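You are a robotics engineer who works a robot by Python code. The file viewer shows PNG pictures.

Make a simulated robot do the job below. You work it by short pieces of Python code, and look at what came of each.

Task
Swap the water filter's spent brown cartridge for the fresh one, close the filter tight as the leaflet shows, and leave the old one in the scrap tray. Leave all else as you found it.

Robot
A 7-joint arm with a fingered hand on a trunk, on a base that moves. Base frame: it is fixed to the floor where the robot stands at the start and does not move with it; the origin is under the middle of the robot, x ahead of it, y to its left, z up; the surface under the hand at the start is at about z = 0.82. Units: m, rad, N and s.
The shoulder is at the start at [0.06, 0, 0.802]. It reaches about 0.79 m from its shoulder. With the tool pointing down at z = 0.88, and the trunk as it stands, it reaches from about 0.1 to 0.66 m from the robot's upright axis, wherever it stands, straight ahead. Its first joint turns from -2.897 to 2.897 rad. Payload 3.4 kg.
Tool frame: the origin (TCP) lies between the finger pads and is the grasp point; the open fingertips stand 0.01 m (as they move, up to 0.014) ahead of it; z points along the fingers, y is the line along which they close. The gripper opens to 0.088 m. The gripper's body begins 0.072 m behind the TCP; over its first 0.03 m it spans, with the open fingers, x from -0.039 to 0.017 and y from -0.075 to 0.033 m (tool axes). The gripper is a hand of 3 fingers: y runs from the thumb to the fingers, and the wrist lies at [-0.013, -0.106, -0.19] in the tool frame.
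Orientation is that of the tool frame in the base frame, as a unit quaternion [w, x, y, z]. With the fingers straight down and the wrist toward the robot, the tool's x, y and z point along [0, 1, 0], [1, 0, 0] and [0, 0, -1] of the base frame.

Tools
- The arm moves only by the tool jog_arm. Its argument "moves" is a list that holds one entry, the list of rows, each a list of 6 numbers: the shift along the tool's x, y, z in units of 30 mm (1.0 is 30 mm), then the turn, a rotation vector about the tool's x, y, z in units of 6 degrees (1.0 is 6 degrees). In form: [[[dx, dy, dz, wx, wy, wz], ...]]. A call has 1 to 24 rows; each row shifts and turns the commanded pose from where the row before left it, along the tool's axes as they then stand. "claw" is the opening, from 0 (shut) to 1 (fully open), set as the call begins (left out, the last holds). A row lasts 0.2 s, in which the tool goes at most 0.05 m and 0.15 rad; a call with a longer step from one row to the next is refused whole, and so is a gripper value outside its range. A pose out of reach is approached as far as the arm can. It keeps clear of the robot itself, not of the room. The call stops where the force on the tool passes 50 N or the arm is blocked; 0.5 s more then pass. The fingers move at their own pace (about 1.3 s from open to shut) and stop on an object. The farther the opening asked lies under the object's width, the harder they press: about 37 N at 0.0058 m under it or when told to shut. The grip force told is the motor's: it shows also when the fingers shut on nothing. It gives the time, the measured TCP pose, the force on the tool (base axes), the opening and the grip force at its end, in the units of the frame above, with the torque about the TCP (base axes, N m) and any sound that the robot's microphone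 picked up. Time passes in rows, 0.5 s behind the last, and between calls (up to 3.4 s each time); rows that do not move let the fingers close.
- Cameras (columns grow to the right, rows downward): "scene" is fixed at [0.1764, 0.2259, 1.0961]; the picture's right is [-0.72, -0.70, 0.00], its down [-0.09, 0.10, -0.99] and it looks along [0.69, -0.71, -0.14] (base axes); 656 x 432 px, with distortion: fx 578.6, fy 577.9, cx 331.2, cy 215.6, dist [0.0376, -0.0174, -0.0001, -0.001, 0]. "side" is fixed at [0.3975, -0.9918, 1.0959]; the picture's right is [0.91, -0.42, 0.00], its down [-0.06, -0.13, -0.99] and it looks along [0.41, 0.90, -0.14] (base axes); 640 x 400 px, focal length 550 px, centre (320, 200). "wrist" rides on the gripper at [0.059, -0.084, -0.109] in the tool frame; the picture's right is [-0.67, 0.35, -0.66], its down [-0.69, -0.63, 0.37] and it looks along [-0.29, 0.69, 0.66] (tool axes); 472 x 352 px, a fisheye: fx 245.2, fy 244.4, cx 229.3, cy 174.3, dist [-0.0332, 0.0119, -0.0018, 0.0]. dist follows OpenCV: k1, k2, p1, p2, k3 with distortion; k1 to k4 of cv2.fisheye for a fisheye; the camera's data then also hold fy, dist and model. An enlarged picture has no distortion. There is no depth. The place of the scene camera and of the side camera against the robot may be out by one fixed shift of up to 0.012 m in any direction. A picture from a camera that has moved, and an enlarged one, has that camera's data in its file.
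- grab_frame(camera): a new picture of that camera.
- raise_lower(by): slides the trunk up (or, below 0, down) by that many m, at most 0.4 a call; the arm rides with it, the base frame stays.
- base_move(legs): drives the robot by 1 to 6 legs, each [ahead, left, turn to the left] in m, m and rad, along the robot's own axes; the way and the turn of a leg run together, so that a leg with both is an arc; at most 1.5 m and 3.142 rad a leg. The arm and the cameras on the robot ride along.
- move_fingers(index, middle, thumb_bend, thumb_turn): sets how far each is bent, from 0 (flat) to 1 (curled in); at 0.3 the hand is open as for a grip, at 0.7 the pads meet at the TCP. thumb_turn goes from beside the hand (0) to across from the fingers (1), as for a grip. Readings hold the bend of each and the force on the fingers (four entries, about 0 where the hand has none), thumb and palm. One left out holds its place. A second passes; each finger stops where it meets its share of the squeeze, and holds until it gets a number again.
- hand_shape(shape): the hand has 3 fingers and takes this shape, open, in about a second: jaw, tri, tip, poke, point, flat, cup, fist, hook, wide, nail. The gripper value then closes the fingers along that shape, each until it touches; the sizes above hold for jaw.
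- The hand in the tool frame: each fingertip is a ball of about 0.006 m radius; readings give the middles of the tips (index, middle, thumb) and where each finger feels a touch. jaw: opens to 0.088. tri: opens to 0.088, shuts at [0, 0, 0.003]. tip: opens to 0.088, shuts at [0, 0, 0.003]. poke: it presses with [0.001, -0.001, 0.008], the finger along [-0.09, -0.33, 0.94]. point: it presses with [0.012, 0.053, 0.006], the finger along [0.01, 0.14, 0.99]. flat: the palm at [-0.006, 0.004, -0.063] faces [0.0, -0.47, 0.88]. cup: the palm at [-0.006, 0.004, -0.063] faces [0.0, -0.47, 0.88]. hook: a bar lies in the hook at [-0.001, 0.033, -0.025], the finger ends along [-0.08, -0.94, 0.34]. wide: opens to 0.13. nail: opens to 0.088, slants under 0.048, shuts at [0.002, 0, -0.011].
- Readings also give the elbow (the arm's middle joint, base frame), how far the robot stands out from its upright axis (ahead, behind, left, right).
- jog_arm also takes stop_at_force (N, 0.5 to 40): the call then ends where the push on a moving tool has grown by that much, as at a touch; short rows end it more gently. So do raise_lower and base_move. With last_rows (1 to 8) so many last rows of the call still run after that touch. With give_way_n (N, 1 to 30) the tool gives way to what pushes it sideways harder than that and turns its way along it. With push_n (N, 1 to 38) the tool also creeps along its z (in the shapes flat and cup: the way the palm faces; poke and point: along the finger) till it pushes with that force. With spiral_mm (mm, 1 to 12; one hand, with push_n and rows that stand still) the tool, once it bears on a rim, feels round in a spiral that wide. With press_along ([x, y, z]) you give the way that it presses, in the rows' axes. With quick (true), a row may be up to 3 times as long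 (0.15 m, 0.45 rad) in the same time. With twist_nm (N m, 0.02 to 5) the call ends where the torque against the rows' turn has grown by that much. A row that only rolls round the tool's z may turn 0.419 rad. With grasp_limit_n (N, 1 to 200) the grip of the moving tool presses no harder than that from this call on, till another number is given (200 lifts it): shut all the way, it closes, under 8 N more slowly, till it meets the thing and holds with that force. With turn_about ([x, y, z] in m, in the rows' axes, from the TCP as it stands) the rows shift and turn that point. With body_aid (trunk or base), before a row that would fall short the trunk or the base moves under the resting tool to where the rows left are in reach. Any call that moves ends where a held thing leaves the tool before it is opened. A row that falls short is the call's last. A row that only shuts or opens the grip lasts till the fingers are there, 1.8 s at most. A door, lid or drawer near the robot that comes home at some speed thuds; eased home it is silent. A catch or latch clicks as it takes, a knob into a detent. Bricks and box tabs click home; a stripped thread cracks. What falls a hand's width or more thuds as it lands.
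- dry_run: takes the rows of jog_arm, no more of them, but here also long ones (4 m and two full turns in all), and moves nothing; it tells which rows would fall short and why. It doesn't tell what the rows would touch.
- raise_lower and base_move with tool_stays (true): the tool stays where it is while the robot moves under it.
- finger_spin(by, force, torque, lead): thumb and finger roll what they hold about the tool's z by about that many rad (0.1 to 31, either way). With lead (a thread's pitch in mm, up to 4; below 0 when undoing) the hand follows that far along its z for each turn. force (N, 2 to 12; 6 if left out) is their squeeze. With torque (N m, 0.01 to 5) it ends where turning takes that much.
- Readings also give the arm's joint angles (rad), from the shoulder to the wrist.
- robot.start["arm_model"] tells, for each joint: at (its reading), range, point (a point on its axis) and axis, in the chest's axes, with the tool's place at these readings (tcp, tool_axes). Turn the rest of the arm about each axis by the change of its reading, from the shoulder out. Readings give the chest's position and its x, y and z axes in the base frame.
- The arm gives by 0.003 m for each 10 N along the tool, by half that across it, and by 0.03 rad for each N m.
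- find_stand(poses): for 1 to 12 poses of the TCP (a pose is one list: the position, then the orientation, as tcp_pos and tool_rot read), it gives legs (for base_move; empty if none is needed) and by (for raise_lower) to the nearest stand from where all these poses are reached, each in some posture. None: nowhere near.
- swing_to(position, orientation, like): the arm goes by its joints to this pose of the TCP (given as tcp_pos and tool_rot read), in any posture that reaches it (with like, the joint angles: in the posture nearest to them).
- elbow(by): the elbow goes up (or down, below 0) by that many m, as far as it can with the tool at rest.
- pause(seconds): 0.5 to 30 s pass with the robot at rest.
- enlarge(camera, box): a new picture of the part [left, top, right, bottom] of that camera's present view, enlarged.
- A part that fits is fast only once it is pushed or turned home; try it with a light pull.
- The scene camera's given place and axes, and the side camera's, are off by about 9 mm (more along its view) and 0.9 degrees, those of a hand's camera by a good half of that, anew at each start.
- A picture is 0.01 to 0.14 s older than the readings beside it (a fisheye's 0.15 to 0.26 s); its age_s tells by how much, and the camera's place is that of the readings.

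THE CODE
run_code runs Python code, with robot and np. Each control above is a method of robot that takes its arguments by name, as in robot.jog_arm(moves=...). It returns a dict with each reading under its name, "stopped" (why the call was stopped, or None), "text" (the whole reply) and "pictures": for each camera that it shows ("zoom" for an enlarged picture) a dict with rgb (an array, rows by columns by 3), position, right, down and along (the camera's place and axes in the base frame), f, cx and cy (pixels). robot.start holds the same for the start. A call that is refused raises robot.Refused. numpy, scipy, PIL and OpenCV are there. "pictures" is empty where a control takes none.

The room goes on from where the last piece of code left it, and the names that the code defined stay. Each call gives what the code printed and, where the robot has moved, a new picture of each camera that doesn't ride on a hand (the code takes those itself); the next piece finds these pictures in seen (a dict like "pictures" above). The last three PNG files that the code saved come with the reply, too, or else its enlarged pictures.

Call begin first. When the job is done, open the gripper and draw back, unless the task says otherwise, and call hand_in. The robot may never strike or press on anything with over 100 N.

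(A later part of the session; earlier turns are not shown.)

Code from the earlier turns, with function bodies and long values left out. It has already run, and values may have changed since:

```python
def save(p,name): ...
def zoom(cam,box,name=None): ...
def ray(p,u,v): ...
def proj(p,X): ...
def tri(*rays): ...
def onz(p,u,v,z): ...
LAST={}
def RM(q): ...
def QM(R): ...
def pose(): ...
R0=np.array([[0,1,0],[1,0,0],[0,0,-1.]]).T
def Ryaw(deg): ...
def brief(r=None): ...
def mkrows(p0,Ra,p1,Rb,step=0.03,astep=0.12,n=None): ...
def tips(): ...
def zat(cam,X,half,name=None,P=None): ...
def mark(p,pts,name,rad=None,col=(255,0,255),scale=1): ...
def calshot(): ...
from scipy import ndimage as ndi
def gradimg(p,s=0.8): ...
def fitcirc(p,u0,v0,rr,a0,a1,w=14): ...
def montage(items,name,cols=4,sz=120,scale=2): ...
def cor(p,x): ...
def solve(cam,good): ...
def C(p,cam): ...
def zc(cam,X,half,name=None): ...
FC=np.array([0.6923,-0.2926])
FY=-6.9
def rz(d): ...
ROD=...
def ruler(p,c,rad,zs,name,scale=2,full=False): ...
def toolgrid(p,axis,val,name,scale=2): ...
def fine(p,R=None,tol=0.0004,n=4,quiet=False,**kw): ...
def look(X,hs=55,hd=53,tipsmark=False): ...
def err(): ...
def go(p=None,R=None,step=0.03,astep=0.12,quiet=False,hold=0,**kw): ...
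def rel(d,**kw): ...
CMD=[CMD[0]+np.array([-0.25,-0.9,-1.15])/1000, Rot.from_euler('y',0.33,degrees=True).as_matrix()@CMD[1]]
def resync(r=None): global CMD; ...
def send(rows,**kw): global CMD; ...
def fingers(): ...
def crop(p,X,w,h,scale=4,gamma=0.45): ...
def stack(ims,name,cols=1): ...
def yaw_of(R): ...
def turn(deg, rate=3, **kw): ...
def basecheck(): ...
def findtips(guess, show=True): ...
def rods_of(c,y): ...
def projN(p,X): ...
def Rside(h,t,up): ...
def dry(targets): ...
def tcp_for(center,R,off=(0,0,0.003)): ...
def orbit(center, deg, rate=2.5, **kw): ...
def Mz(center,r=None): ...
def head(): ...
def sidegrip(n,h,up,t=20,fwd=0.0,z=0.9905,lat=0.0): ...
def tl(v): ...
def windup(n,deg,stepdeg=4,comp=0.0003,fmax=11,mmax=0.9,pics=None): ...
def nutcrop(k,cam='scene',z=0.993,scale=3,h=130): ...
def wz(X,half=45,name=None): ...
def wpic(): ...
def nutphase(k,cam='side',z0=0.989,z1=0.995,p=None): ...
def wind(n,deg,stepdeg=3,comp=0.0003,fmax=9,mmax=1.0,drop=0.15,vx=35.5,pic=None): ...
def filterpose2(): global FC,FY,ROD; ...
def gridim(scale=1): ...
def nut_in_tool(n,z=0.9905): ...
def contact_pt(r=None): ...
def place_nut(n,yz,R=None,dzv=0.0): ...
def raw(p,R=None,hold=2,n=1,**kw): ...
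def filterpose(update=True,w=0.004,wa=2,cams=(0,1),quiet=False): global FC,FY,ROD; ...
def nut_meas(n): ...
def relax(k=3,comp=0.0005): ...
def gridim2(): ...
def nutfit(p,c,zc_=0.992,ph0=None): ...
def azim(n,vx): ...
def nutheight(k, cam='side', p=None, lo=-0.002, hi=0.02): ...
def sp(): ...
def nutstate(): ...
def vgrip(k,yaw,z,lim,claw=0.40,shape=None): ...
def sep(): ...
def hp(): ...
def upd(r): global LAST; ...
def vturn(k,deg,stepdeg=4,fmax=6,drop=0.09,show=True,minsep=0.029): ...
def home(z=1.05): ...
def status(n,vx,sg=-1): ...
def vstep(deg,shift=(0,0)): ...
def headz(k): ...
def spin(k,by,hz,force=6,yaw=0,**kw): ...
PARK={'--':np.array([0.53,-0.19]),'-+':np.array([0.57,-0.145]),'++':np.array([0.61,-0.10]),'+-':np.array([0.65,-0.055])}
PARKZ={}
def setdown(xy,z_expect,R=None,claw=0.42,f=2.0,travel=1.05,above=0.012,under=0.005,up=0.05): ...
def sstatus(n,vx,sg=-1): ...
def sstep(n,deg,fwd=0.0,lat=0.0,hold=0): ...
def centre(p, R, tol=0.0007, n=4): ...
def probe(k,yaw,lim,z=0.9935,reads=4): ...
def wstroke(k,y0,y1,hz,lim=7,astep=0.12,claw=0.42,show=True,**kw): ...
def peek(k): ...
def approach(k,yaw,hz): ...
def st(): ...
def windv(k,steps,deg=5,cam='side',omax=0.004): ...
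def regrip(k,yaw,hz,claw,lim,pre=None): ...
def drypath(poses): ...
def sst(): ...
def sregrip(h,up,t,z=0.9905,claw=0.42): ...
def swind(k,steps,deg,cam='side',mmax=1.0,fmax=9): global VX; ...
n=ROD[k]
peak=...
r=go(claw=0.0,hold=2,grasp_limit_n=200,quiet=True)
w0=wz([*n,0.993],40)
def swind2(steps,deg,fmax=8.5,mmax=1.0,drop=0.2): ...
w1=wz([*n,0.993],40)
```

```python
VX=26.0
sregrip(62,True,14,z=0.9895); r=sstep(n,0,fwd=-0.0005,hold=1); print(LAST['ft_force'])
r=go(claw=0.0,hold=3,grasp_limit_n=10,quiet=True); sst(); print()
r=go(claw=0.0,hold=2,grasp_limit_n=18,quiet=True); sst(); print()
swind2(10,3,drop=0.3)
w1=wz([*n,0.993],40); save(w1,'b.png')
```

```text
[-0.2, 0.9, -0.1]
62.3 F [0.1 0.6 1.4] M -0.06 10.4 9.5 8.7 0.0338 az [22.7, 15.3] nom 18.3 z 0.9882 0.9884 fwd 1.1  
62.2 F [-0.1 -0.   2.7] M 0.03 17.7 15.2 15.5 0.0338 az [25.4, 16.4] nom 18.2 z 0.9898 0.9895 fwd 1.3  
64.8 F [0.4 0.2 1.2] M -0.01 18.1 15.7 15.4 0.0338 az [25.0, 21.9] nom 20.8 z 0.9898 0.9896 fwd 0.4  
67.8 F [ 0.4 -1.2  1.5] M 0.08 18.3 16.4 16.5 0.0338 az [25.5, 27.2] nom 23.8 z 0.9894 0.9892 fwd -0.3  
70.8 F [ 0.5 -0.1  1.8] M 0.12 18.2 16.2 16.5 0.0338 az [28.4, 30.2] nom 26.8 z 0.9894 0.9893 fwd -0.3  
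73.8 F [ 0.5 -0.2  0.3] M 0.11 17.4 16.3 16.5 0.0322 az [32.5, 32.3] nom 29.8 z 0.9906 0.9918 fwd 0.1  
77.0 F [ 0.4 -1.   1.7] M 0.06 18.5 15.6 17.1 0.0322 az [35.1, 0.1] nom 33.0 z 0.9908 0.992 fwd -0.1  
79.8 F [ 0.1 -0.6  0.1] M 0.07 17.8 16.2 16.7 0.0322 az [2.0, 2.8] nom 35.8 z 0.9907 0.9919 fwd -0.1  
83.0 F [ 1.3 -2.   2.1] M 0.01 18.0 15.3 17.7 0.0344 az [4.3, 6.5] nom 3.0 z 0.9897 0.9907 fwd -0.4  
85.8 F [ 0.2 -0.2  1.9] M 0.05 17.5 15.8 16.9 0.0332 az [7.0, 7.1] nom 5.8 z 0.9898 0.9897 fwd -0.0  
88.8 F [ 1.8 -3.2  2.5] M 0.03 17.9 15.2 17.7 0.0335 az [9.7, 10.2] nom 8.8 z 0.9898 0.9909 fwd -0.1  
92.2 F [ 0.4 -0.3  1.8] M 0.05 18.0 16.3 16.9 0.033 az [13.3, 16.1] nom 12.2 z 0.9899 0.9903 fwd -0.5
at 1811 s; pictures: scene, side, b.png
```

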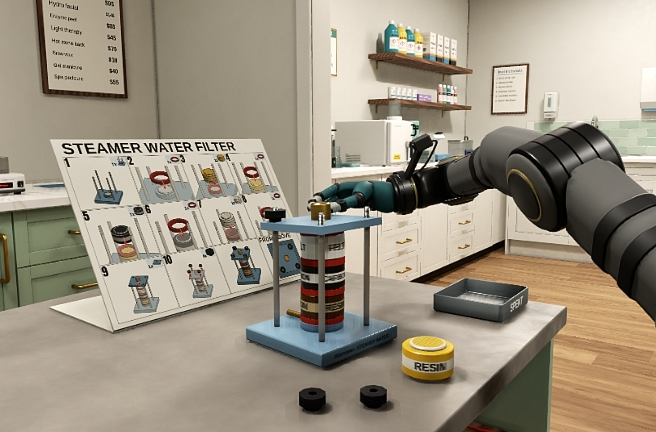

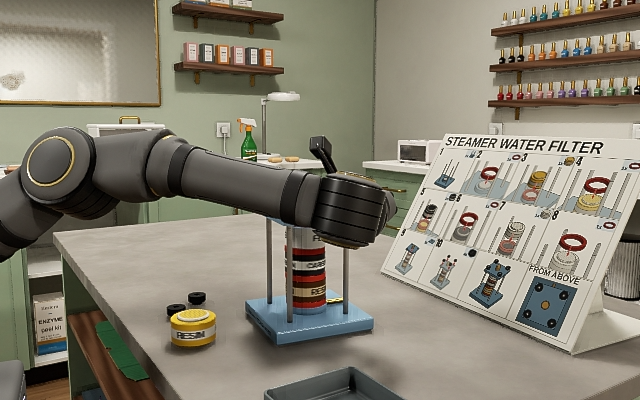

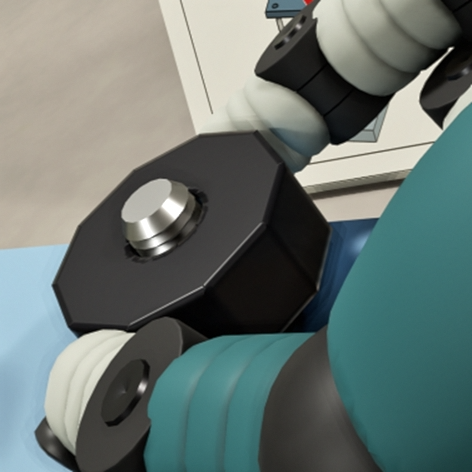

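```python
go(claw=0.42,hold=2,quiet=True); resync(); orbit(n,70-head(),rate=5); go(CMD[0]+[0,0,0.04],step=0.01,quiet=True)
Rm=Rside(70,50,True); go(tcp_for([n[0]-0.03,n[1],1.05],Rm),Rm,astep=0.1,quiet=True)
go([0.66,-0.32,1.06],Ryaw(30),astep=0.1,quiet=True); go([0.66,-0.30,1.05],R0,astep=0.1,quiet=True); upd(robot.elbow(by=0.15)); resync()
filterpose()
HZ={'+-':0.991,'++':0.9912}
def hmeas(k):
    h=peek(k); c=h[1] if k!='--' else h[0]
    return float(np.mean(c))
for k in ('+-','++'):
    n=ROD[k]; approach(k,-15,HZ[k]); r=spin(k,-6.5,HZ[k],yaw=-15); HZ[k]=hmeas(k)
print(HZ); A,B=look([*FC,0.99],70,66)
```

```text
!! ['out of reach, approached as far as the arm can: row 1']
filter [ 0.6993 -0.2907] -0.47 score 84.7 shift mm [ 0.   -0.02]
+- err [-0.3 -0.2  0.5] elbow [0.3477, -0.2196, 1.115]
   !! ['fingers rolled: -6.493', 'strokes: 12']
+- height [(0.9879, 0.9979), (0.9878, 0.998)]
++ err [0.  0.  1.1] elbow [0.337, -0.1817, 1.1151]
   !! ['fingers rolled: -6.458', 'strokes: 11']
++ height [(0.975, 0.9781), (0.988, 0.9981)]
{'+-': 0.9929, '++': 0.99305}
at 1900 s; pictures: scene, side, a.png, b.png
```

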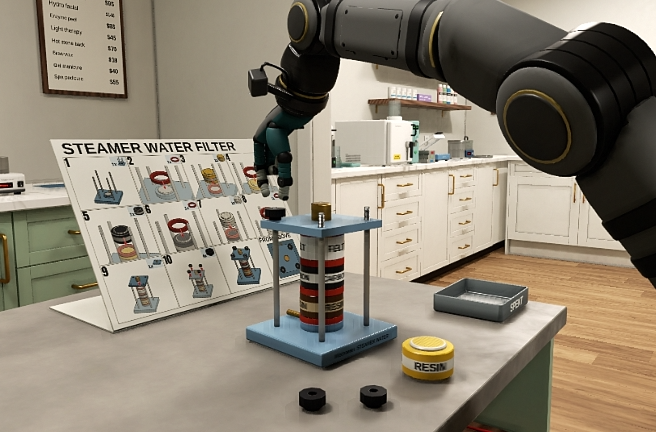

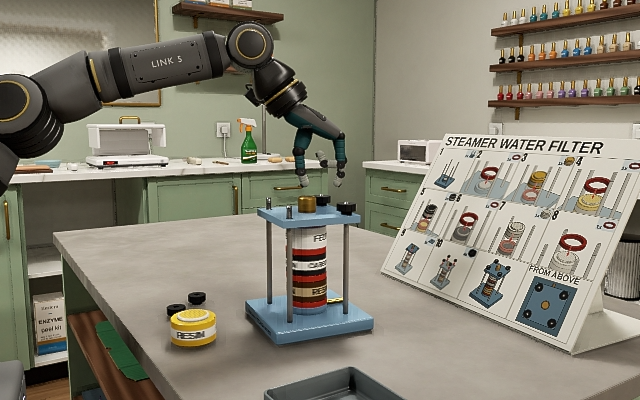

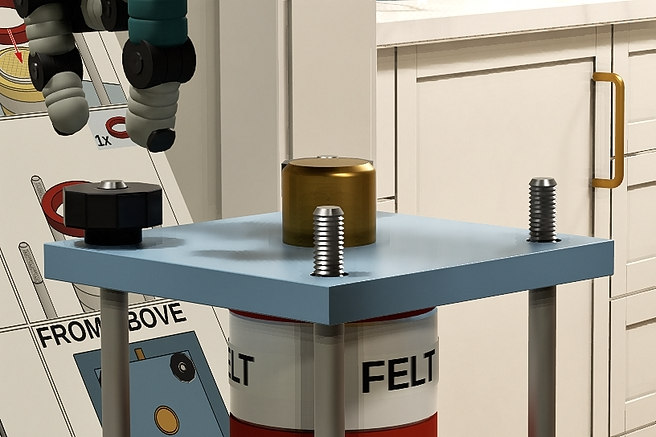

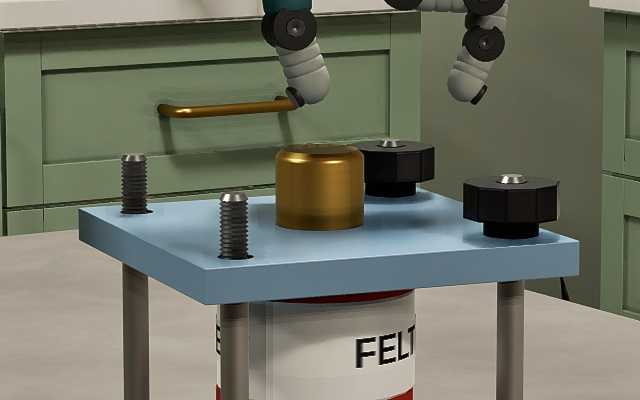

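```python
def unscrew(k,yaw=-15):
    global n
    n=ROD[k]; approach(k,yaw,HZ[k])
    for i in range(4):
        r=spin(k,-6.5,HZ[k],yaw=yaw); h=hmeas(k); d=h-HZ[k]; HZ[k]=h
        if h>0.9955 and d<0.0014: break
    approach(k,yaw,HZ[k])
    r=go(claw=0.0,hold=3,grasp_limit_n=7,quiet=True); st(); print()
    r=go(CMD[0]+[0,0,0.008],step=0.002,stop_at_force=4); st(); print()
    if not r['stopped']:
        r=go(CMD[0]+[0,0,0.02],step=0.005,quiet=True); st(); print()
    return r
k='++'; r=unscrew(k)
A,B=look([*FC,0.99],70,66)
```

```text
++ err [-0.2 -1.1  0.9] elbow [0.3338, -0.1846, 1.1197]
   !! ['fingers rolled: -6.475', 'strokes: 12']
++ height [(0.975, 0.9783), (0.9896, 0.9997)]
   !! ['fingers rolled: -6.458', 'strokes: 10']
++ height [(0.975, 0.9783), (0.9911, 1.0011)]
   !! ['fingers rolled: -6.528', 'strokes: 11']
++ height [(0.975, 0.9782), (0.991, 1.0011)]
++ err [ 0.4 -0.2 -0.8] elbow [0.335, -0.1852, 1.1186]
-14.9 off [-0.4  0.1] F [-0.3  0.2 -0.4] M -0.02 7.4 [7.0, 0.0] 6.9 y 0.0159 -0.0189 x -0.0004 0.0002 az [29.6, 30.6]  
t 2002.3 p [ 0.7425 -0.249   1.0058] rot [  0.1  -0.1 -14.9] F [0.8, -0.1, -0.1] M [0.03, -0.01, 0.0] gap 0.0183 gf 7.2 stop None
    err [ 0.66 -0.   -0.56  0.05 -0.07  0.1 ]
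-14.9 off [ 0.9 -0. ] F [0.1 0.8 0.1] M 0.0 7.2 [7.6, 0.0] 7.0 y 0.0159 -0.0189 x -0.0004 0.0002 az [30.6, 29.8]  
-14.9 off [0.5 0.2] F [-0.2 -0.7 -0. ] M 0.02 6.8 [7.3, 0.0] 7.2 y 0.0159 -0.0189 x -0.0004 0.0002 az [30.9, 29.5]
at 2004 s; pictures: scene, side, a.png, b.png
```

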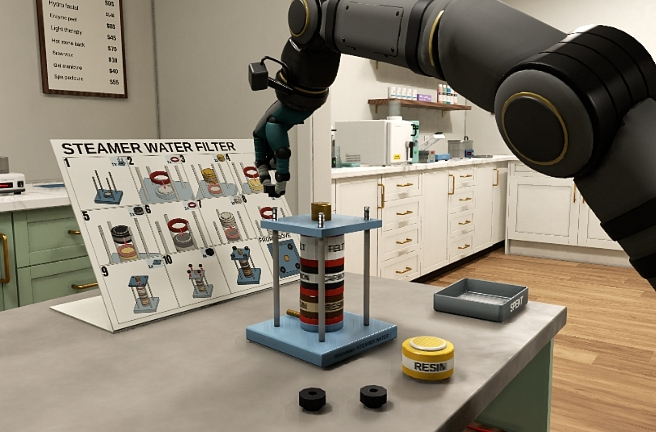

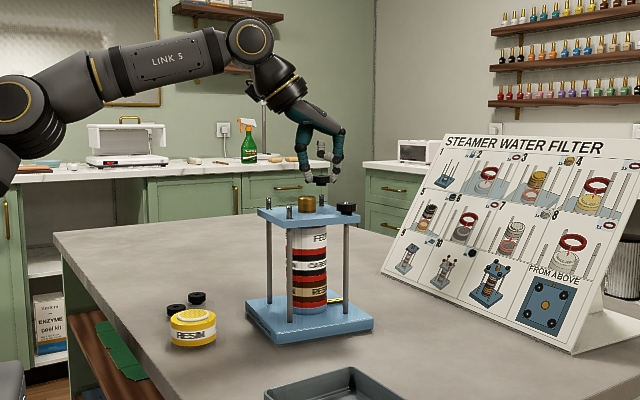

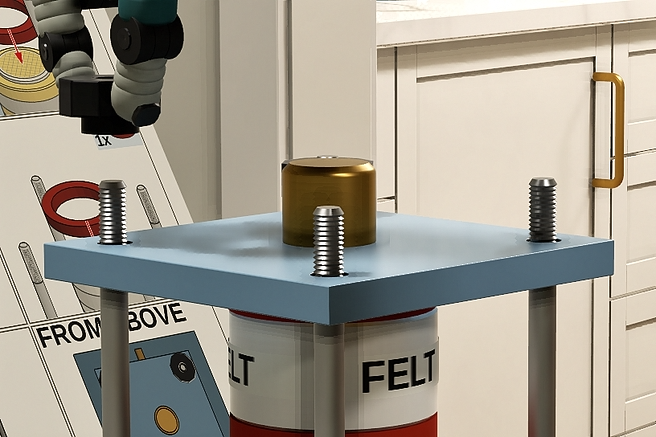

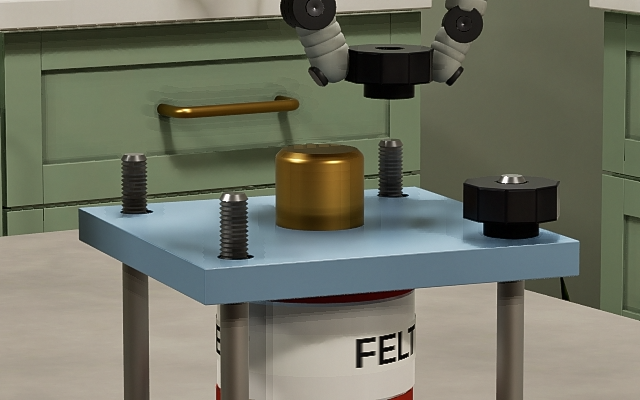

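```python
def parknut(k):
    z=setdown(PARK[k],0.834); print(z)
    if z is not None and abs(z-0.8335)<0.004:
        go(claw=0.42,hold=3,quiet=True); resync(); PARKZ[k]=z
        go(CMD[0]+[0,0,0.05],step=0.01,quiet=True); go([*CMD[0][:2],1.05],step=0.025,quiet=True); return True
    return False
if parknut('++'):
    home(); resync(); k='+-'; r=unscrew(k)
A,B=look([*FC,0.99],70,66)
```

```text
!! ["stopped in row 12: the force on the tool changed by as much as was asked; the commanded pose now lies on the row's line, as far along as the tool got"]
t 2011.8 p [ 0.6106 -0.0998  0.8329] rot [ 0.1  0.2 -0.1] F [0.3, 0.2, 0.9] M [-0.02, -0.01, 0.0] gap 0.0184 gf 6.9 stop stopped in row 12: the force on the tool changed by as much as was asked; the commanded pose now lies on the row's line, as far along as the tool got
    err [0. 0. 0. 0. 0. 0.]
0.8329
   !! ['out of reach, approached as far as the arm can: row 1']
+- err [-0.4  0.1 -0.1] elbow [0.3313, -0.3379, 1.1101]
   !! ['fingers rolled: -6.493', 'strokes: 12']
+- height [(0.9897, 0.9996), (0.9895, 0.9997)]
   !! ['fingers rolled: -6.51', 'strokes: 11']
+- height [(0.9909, 1.0008), (0.9909, 1.001)]
+- err [ 0.1 -0.6 -1.1] elbow [0.3382, -0.3403, 1.1083]
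-14.8 off [0.1 0.1] F [-0.1  1.4  0.5] M -0.01 7.1 [5.9, 0.0] 5.7 y 0.0154 -0.0193 x -0.0001 0.0 az [31.2, 30.9]  
t 2095.9 p [ 0.7421 -0.3345  1.0066] rot [ -0.2   0.3 -14.8] F [-0.7, -0.7, -0.9] M [0.01, -0.04, -0.04] gap 0.0237 gf 7.2 stop None
    err [ 0.87 -1.12  0.11 -0.09  0.25  0.15]
-14.8 off [ 1.2 -1.5] F [-0.9 -0.5  0.9] M 0.04 7.2 [5.8, 0.0] 5.8 y 0.0154 -0.0193 x -0.0001 0.0 az [26.9, 34.9]  
-14.8 off [ 2.4 -0.8] F [ 0.6 -0.3 -0.4] M -0.0 6.9 [5.8, 0.0] 5.8 y 0.0154 -0.0193 x -0.0001 0.0 az [30.3, 31.8]
at 2097 s; pictures: scene, side, a.png, b.png
```

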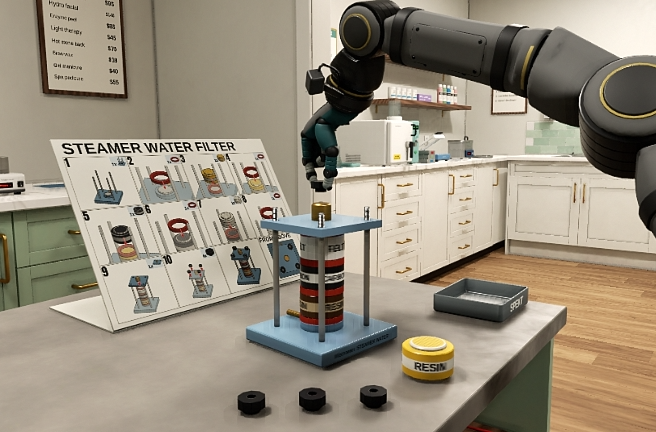

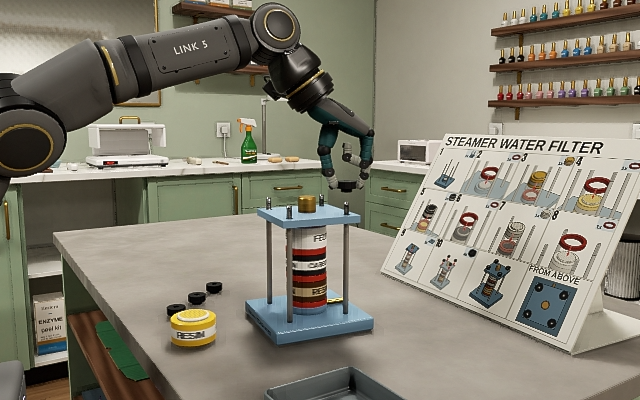

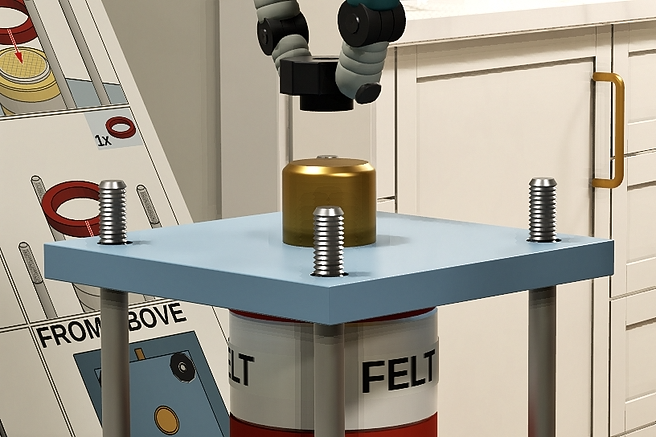

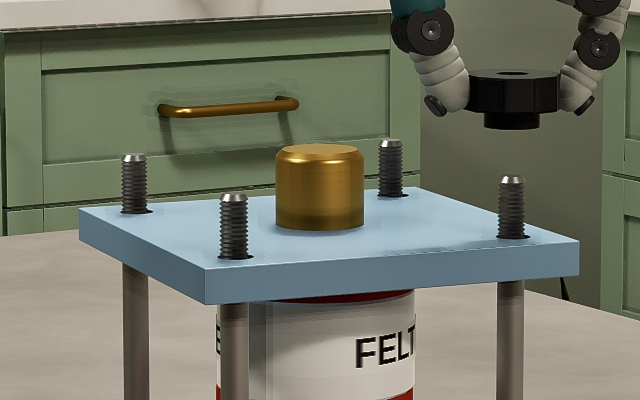

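```python
print(parknut('+-')); home(); resync()
S=C(robot.grab_frame(camera='scene')['pictures']['scene'],'scene'); D=C(robot.grab_frame(camera='side')['pictures']['side'],'side')
for nm,uv in (('leaf L',(110,332)),('leaf R',(245,297)),('tray near',(503,322)),('tray left',(433,308)),('table corner',(567,307))):
    print(nm,onz(S,*uv,0.821))
for nm,uv in (('leaf L',(383,273)),('leaf R',(573,353))): print(nm,onz(D,*uv,0.821))
A=zc('scene',[*FC,0.91],90); B=zc('side',[*FC,0.91],85); save(A,'a.png'); save(B,'b.png')
```

```text
!! ["stopped in row 11: the force on the tool changed by as much as was asked; the commanded pose now lies on the row's line, as far along as the tool got"]
t 2106.0 p [ 0.6505 -0.0561  0.8327] rot [ 0.2 -0.2 -0.2] F [-1.2, 0.3, 1.0] M [-0.01, -0.04, 0.02] gap 0.0235 gf 6.8 stop stopped in row 11: the force on the tool changed by as much as was asked; the commanded pose now lies on the row's line, as far along as the tool got
    err [0. 0. 0. 0. 0. 0.]
0.8327
True
   !! ['out of reach, approached as far as the arm can: row 1']
leaf L [ 0.94  -0.116  0.821]
leaf R [ 0.9433 -0.3541  0.821 ]
tray near [ 0.5597 -0.5262  0.821 ]
tray left [ 0.6732 -0.5159  0.821 ]
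table corner [ 0.5221 -0.6655  0.821 ]
leaf L [ 0.9371 -0.1077  0.821 ]
leaf R [ 0.966  -0.5257  0.821 ]
at 2115 s; pictures: scene, side, a.png, b.png
```

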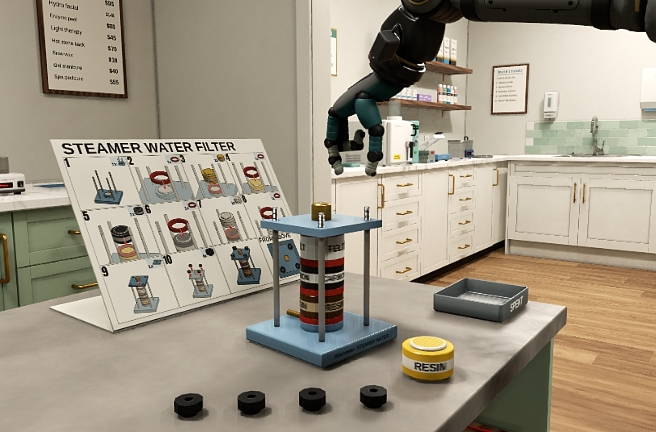

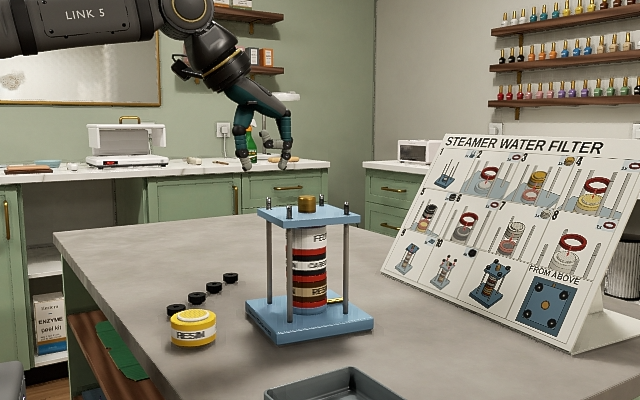

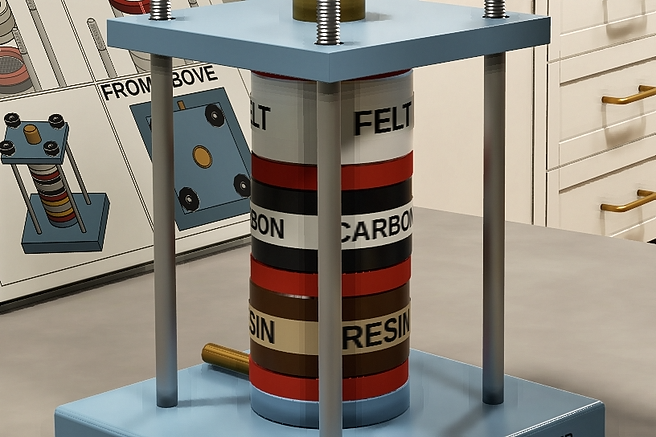

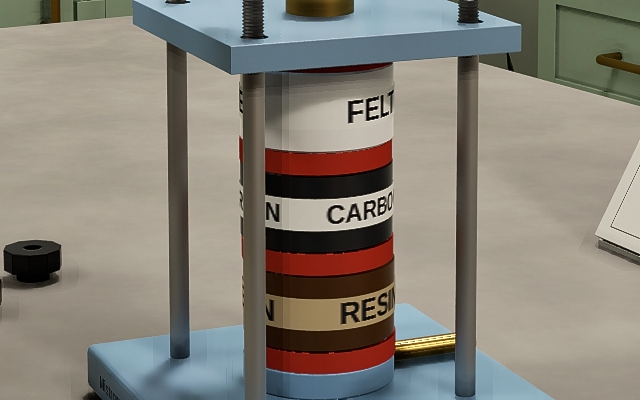

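```python
REF0=(A,B)
resync(robot.hand_shape(shape='tri')); go(claw=0.45,hold=2,quiet=True); resync()
n=FC.copy(); R=Ryaw(0)
go([*n,1.025],R,quiet=True); centre([*n,1.02],R,n=2)
r=go([*n,0.9975],R,stop_at_force=4,step=0.005); print(centre([*n,0.9975],R))
r=go(claw=0.0,hold=3,grasp_limit_n=6,quiet=True); print(r['finger_gap'],r['finger forces'],r['fingertips'],tl(r['ft_force']))
r=go(claw=0.0,hold=2,grasp_limit_n=12,quiet=True); print(r['finger_gap'],r['finger forces'],r['fingertips'],tl(r['ft_force']),pose()[0])
A,B=look([*FC,0.99],70,66,True)
```

```text
t 2122.6 p [ 0.7001 -0.2895  0.9992] rot [ 0.1 -0.4  0.5] F [0.2, -0.1, 1.8] M [0.02, -0.01, -0.03] gap 0.0397 gf 0.0 stop None
    err [ 0.47  0.66  0.97  0.05 -0.23  0.28]
[-0.0005  0.0018  0.0002]
0.019 [1.8, 3.2, 0.0, 0.0, 4.7, 0.1] [[0.0071, 0.0131, 0.0037], [-0.0064, 0.0148, 0.0021], [0.0001, -0.0182, 0.0036]] [ 0.6 -0.4  0.5]
0.019 [4.3, 6.0, 0.0, 0.1, 9.8, 0.0] [[0.0071, 0.0131, 0.0037], [-0.0064, 0.0148, 0.0021], [-0.0007, -0.0175, 0.0021]] [ 0.4  0.4 -0.1] [ 0.7002 -0.2899  0.9974]
at 2131 s; pictures: scene, side, a.png, b.png
```

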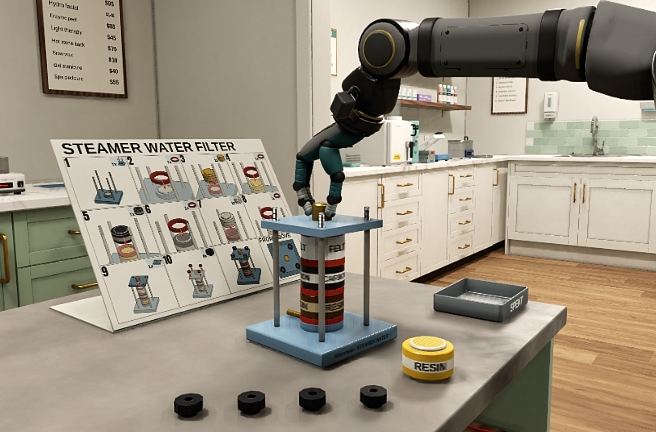

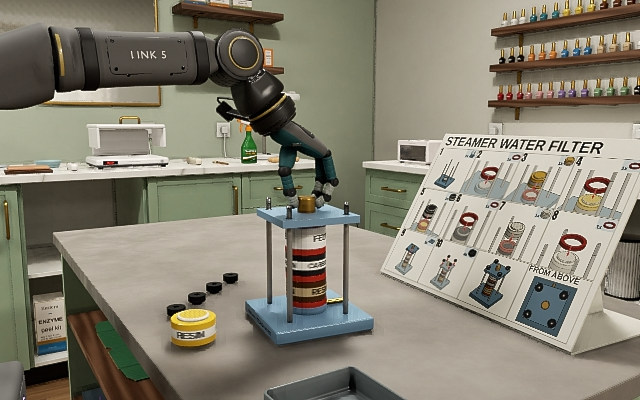

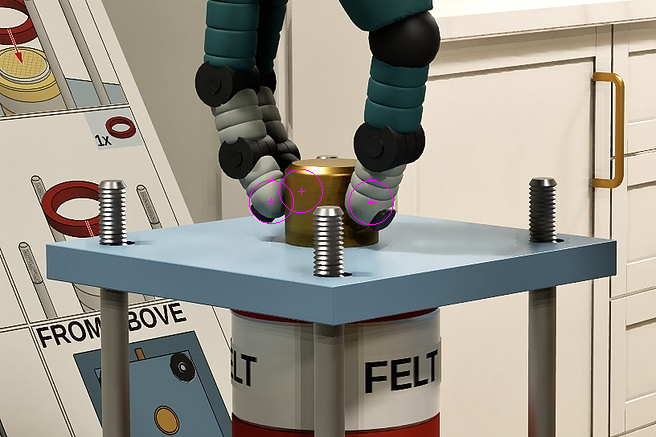

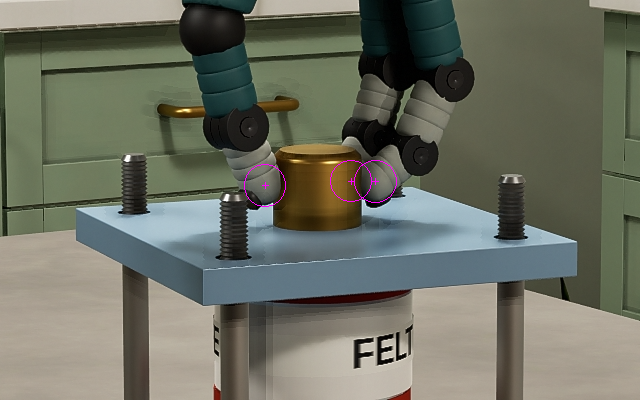

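```python
LIDGRIP=(pose()[0].copy(),pose()[1].copy(),FC.copy(),FY)
p0=CMD[0].copy()
for dz in (0.004,0.012,0.022,0.034):
    r=raw(p0+[0,0,dz],n=4,hold=2,stop_at_force=6); print(dz,r['tcp_pos'],r['mean force'] if 'mean force' in r else r['ft_force'],r['stopped'])
    if r['stopped']: break
A,B=look([*FC,0.995],70,66)
```

```text
0.004 [0.6999, -0.2896, 1.0012] [0.05, 0.49, -3.89] None
0.012 [0.7001, -0.2896, 1.0089] [0.19, 1.04, -3.71] None
0.022 [0.7002, -0.2914, 1.0193] [0.02, 0.42, -3.41] None
0.034 [0.6998, -0.2905, 1.0317] [-0.24, 0.09, -4.03] None
at 2136 s; pictures: scene, side, a.png, b.png
```

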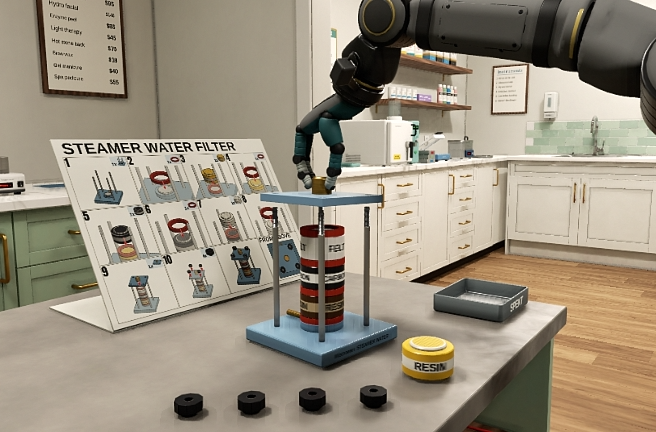

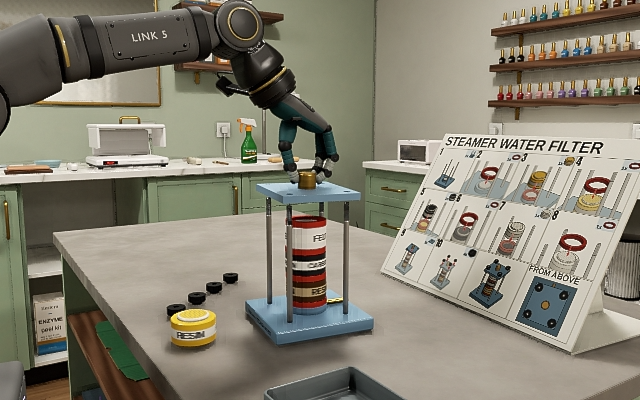

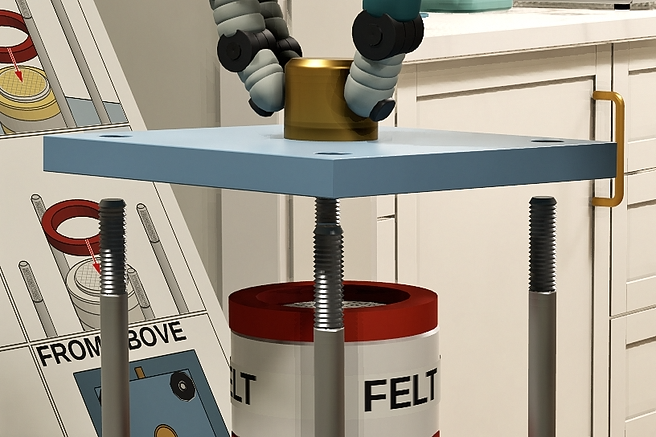

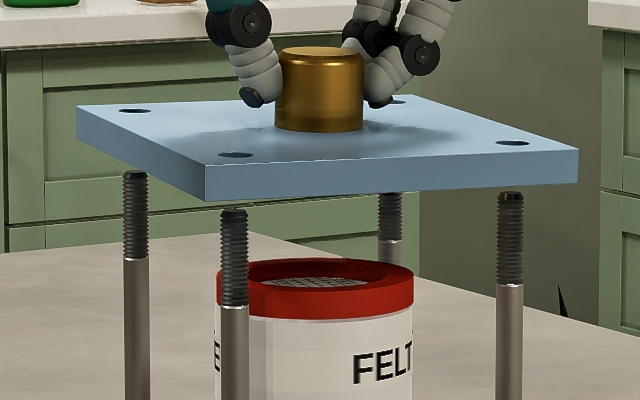

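```python
go(claw=0.0,hold=1,grasp_limit_n=15,quiet=True)
LIDP=(0.755,-0.105)
go([*CMD[0][:2],1.05],step=0.008,quiet=True)
go([0.72,-0.13,1.04],step=0.015,quiet=True); go([*LIDP,0.93],step=0.015,quiet=True)
r=go([*LIDP,0.862],step=0.012,hold=2); centre([*LIDP,0.862],R0,n=2)
A=zc('scene',[*LIDP,0.845],90); save(A,'a.png')
r=go([*LIDP,0.840],step=0.0015,stop_at_force=3.0); print(LAST['tcp_pos'],LAST['elbow'])
B=zc('scene',[*LIDP,0.845],90); save(B,'b.png')
```

```text
t 2145.7 p [ 0.7536 -0.1044  0.8619] rot [-0.3  0.   0.3] F [0.3, -0.5, -3.8] M [0.01, -0.03, -0.01] gap 0.016 gf 15.3 stop None
    err [-1.4   0.6  -0.1  -0.13  0.    0.13]
   !! ["stopped in row 12: the force on the tool changed by as much as was asked; the commanded pose now lies on the row's line, as far along as the tool got"]
t 2150.9 p [ 0.7552 -0.1043  0.85  ] rot [ 0.2 -0.5 -0.2] F [-1.0, 0.9, -3.2] M [-0.02, -0.03, -0.01] gap 0.0162 gf 15.1 stop stopped in row 12: the force on the tool changed by as much as was asked; the commanded pose now lies on the row's line, as far along as the tool got
    err [0. 0. 0. 0. 0. 0.]
[0.7552, -0.1043, 0.85] [0.3962, -0.2998, 1.069]
at 2151 s; pictures: scene, side, a.png, b.png
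```

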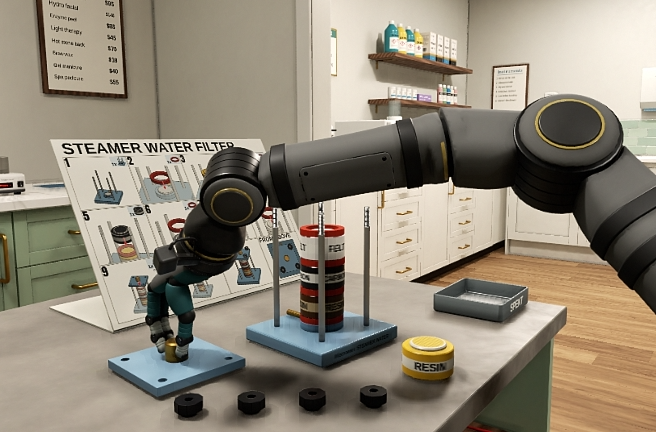

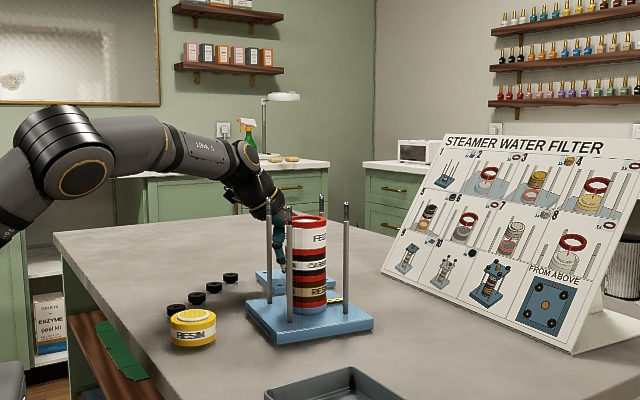

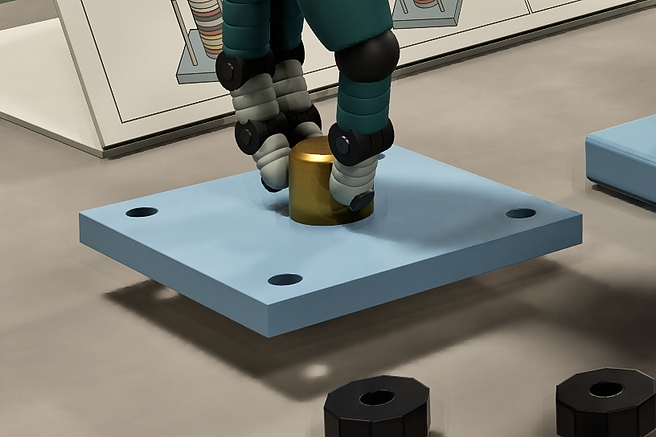

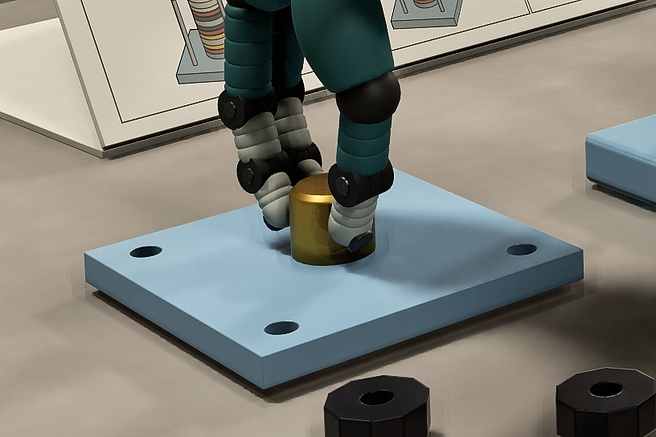

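```python
def settle(maxd=0.005,thr=-0.6,step=0.0008):
    for i in range(int(maxd/step)):
        r=raw(CMD[0]+[0,0,-step],hold=2); f=r['mean force'][2]
        if f>thr or r['stopped']: break
    print('settled',r['tcp_pos'],r['mean force']); return r
r=settle()
LIDREL=(pose()[0].copy(),pose()[1].copy())
go(claw=0.45,hold=3,quiet=True); resync(); go(CMD[0]+[0,0,0.05],step=0.01,quiet=True)
B=zc('scene',[*LIDP,0.845],90); save(B,'b.png')
go([0.70,-0.13,1.05],step=0.025,quiet=True); home(); resync()
A=zc('scene',[*FC,0.95],60); B=zc('side',[*FC,0.95],57); save(A,'a.png'); save(B,'c.png')
```

```text
settled [0.7551, -0.1039, 0.8497] [1.27, 0.35, -0.32]
   !! ['out of reach, approached as far as the arm can: row 1']
at 2162 s; pictures: scene, side, b.png, a.png, c.png
```

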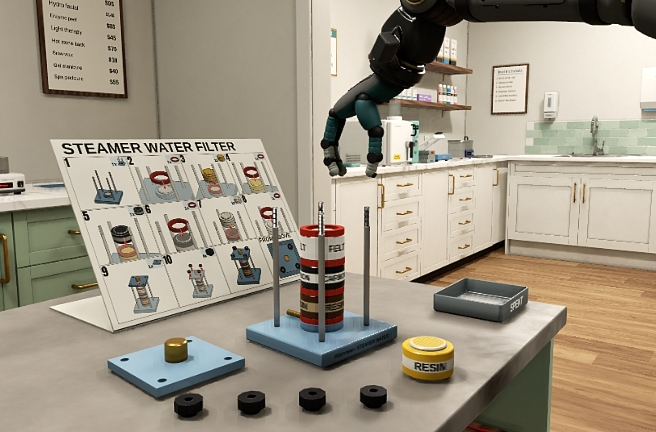

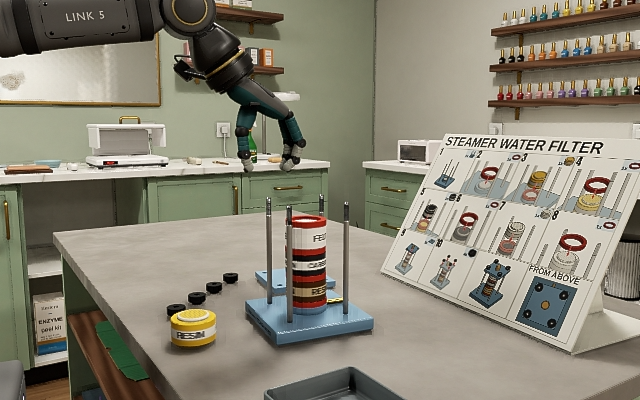

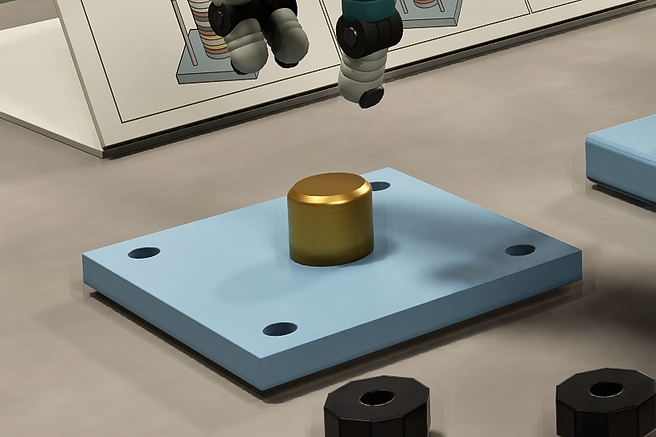

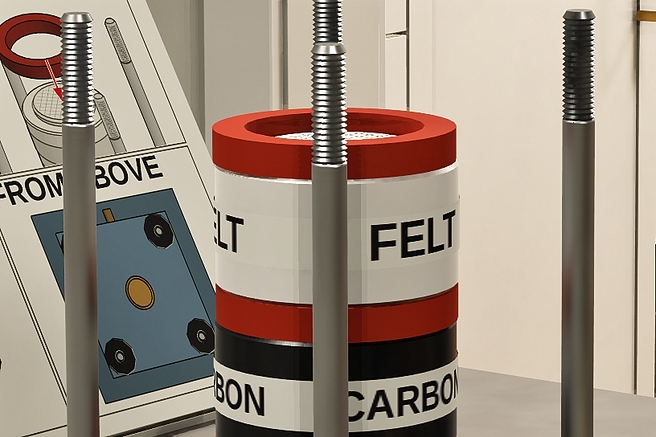

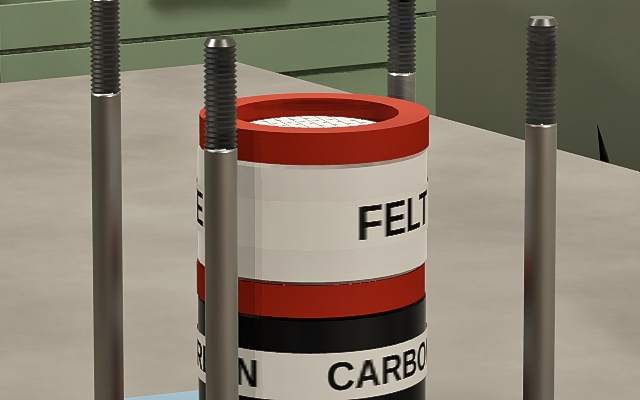

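```python
def cylfit(c0,z0,z1,r=0.028,w=0.004,ps=None,half=50,quiet=False):
    zc_=(z0+z1)/2
    ps=ps or [zc('scene',[*c0,zc_],half),zc('side',[*c0,zc_],half)]
    zs=np.linspace(z0,z1,12); offs=np.arange(-w,w+1e-9,0.0001); res=[]; info=[]
    for p in ps:
        im=(np.asarray(p['rgb']).astype(float)/255)**0.6*255; q=dict(p); q['rgb']=im
        g=np.sqrt((gradimg(q,0.9)[0]**2).sum(-1))
        v=np.array(c0)-p['position'][:2]; dist=np.linalg.norm(v); v/=dist; t=np.array([-v[1],v[0]])
        prof=[]
        for s in (1,-1):
            X=np.array([[*(np.array(c0)+t*(o+s*r)),z] for o in offs for z in zs]); u,w_=projN(p,X)
            prof.append(np.sqrt(ndi.map_coordinates(g,[w_,u],order=1).reshape(len(offs),-1).mean(1)))
        o=offs[np.argmax(prof[0]+prof[1])]; res.append((t,o)); info.append([round(offs[np.argmax(x)]*1000,1) for x in prof]+[round(o*1000,1)])
    d=np.linalg.solve(np.array([x[0] for x in res]),np.array([x[1] for x in res]))
    c=np.array(c0)+d
    if not quiet: print('cyl',c.round(4),'rel FC mm',((c-FC)*1000).round(1),info)
    return c
filterpose(w=0.002,wa=1)
cf=cylfit(FC,0.940,0.962); cc=cylfit(FC,0.902,0.925); cb=cylfit(FC,0.863,0.886); c0=cylfit(FC,0.843,0.850)
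YC=FY-10; RC=Ryaw(YC)
go([*cf,1.03],RC,claw=0.86,quiet=True,hold=2); centre([*cf,1.02],RC,n=2)
r=go([*cf,0.9535],RC,step=0.005,stop_at_force=3); 
if not r['stopped']: print(centre([*cf,0.9535],RC))
print(LAST['fingertips'])
A,B=look([*FC,0.975],80,76,True)
```

```text
filter [ 0.6993 -0.2907] -0.47 score 83.53 shift mm [-0.01 -0.01]
cyl [ 0.6986 -0.2907] rel FC mm [-0.7 -0. ] [[np.float64(-2.0), np.float64(-1.1), np.float64(-0.5)], [np.float64(0.6), np.float64(0.9), np.float64(0.6)]]
cyl [ 0.6978 -0.2926] rel FC mm [-1.5 -1.9] [[np.float64(-0.8), np.float64(-2.4), np.float64(-2.4)], [np.float64(0.6), np.float64(0.6), np.float64(0.6)]]
cyl [ 0.6975 -0.2909] rel FC mm [-1.7 -0.2] [[np.float64(0.4), np.float64(-1.4), np.float64(-1.4)], [np.float64(1.4), np.float64(-0.3), np.float64(1.5)]]
cyl [ 0.6998 -0.2924] rel FC mm [ 0.6 -1.7] [[np.float64(1.1), np.float64(-0.8), np.float64(-0.8)], [np.float64(0.6), np.float64(-1.2), np.float64(-1.2)]]
t 2169.2 p [ 0.6997 -0.2899  0.9552] rot [  0.2   0.1 -10.7] F [-0.8, -0.3, -0.5] M [-0.01, 0.0, -0.02] gap 0.0773 gf 0.0 stop None
    err [ 0.62  0.44  0.95  0.14  0.03 -0.14]
[-0.0016 -0.0008  0.0011]
[[0.0081, 0.0423, 0.0034], [-0.0068, 0.0443, 0.0039], [-0.0004, -0.0451, 0.0029]]
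at 2174 s; pictures: scene, side, a.png, b.png
```

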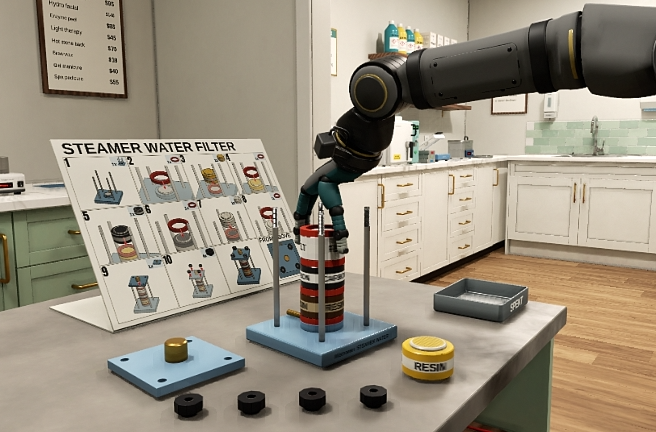

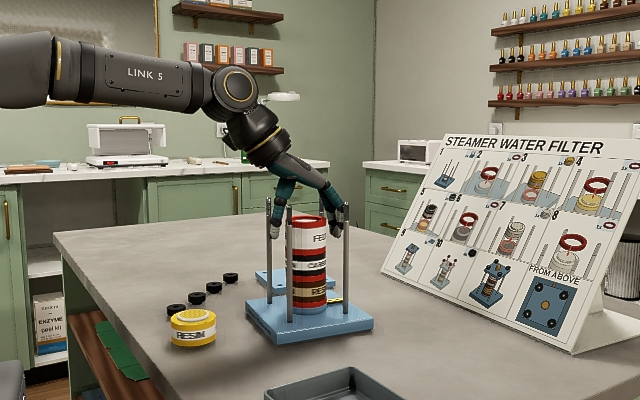

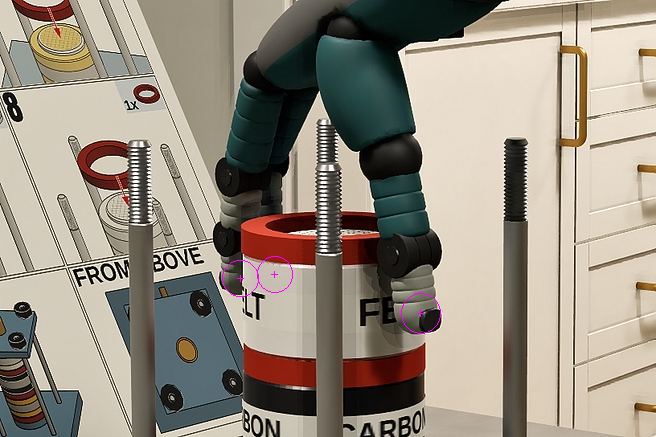

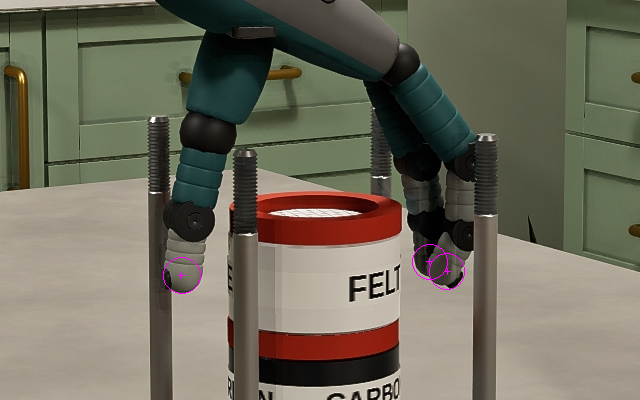

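```python
def gs():
    r=LAST; print(r['tcp_pos'],'gap',r['finger_gap'],r['finger forces'],r['fingertips'],'F',r.get('mean force') or r['ft_force'],r['stopped'] or '')
r=go(claw=0.0,hold=4,grasp_limit_n=7,quiet=True); gs()
r=go(claw=0.0,hold=2,grasp_limit_n=11,quiet=True); gs()
A,B=look([*FC,0.965],60,57,True)
FELTGRIP=(pose()[0].copy(),pose()[1].copy(),LAST['fingertips'])
```

```text
[0.6977, -0.2917, 0.9544] gap 0.0538 [2.5, 3.6, 0.0, 0.1, 5.5, 0.1] [[0.0068, 0.0298, 0.0047], [-0.0063, 0.0309, 0.003], [-0.0004, -0.0344, 0.0034]] F [0.26, 0.04, 0.23] 
[0.6977, -0.2917, 0.9544] gap 0.0524 [4.0, 5.8, 0.0, 0.1, 9.5, 0.0] [[0.0083, 0.0301, 0.0038], [-0.0069, 0.0312, 0.0043], [-0.0004, -0.0344, 0.0034]] F [0.55, 0.15, 0.32]
at 2177 s; pictures: scene, side, a.png, b.png
```

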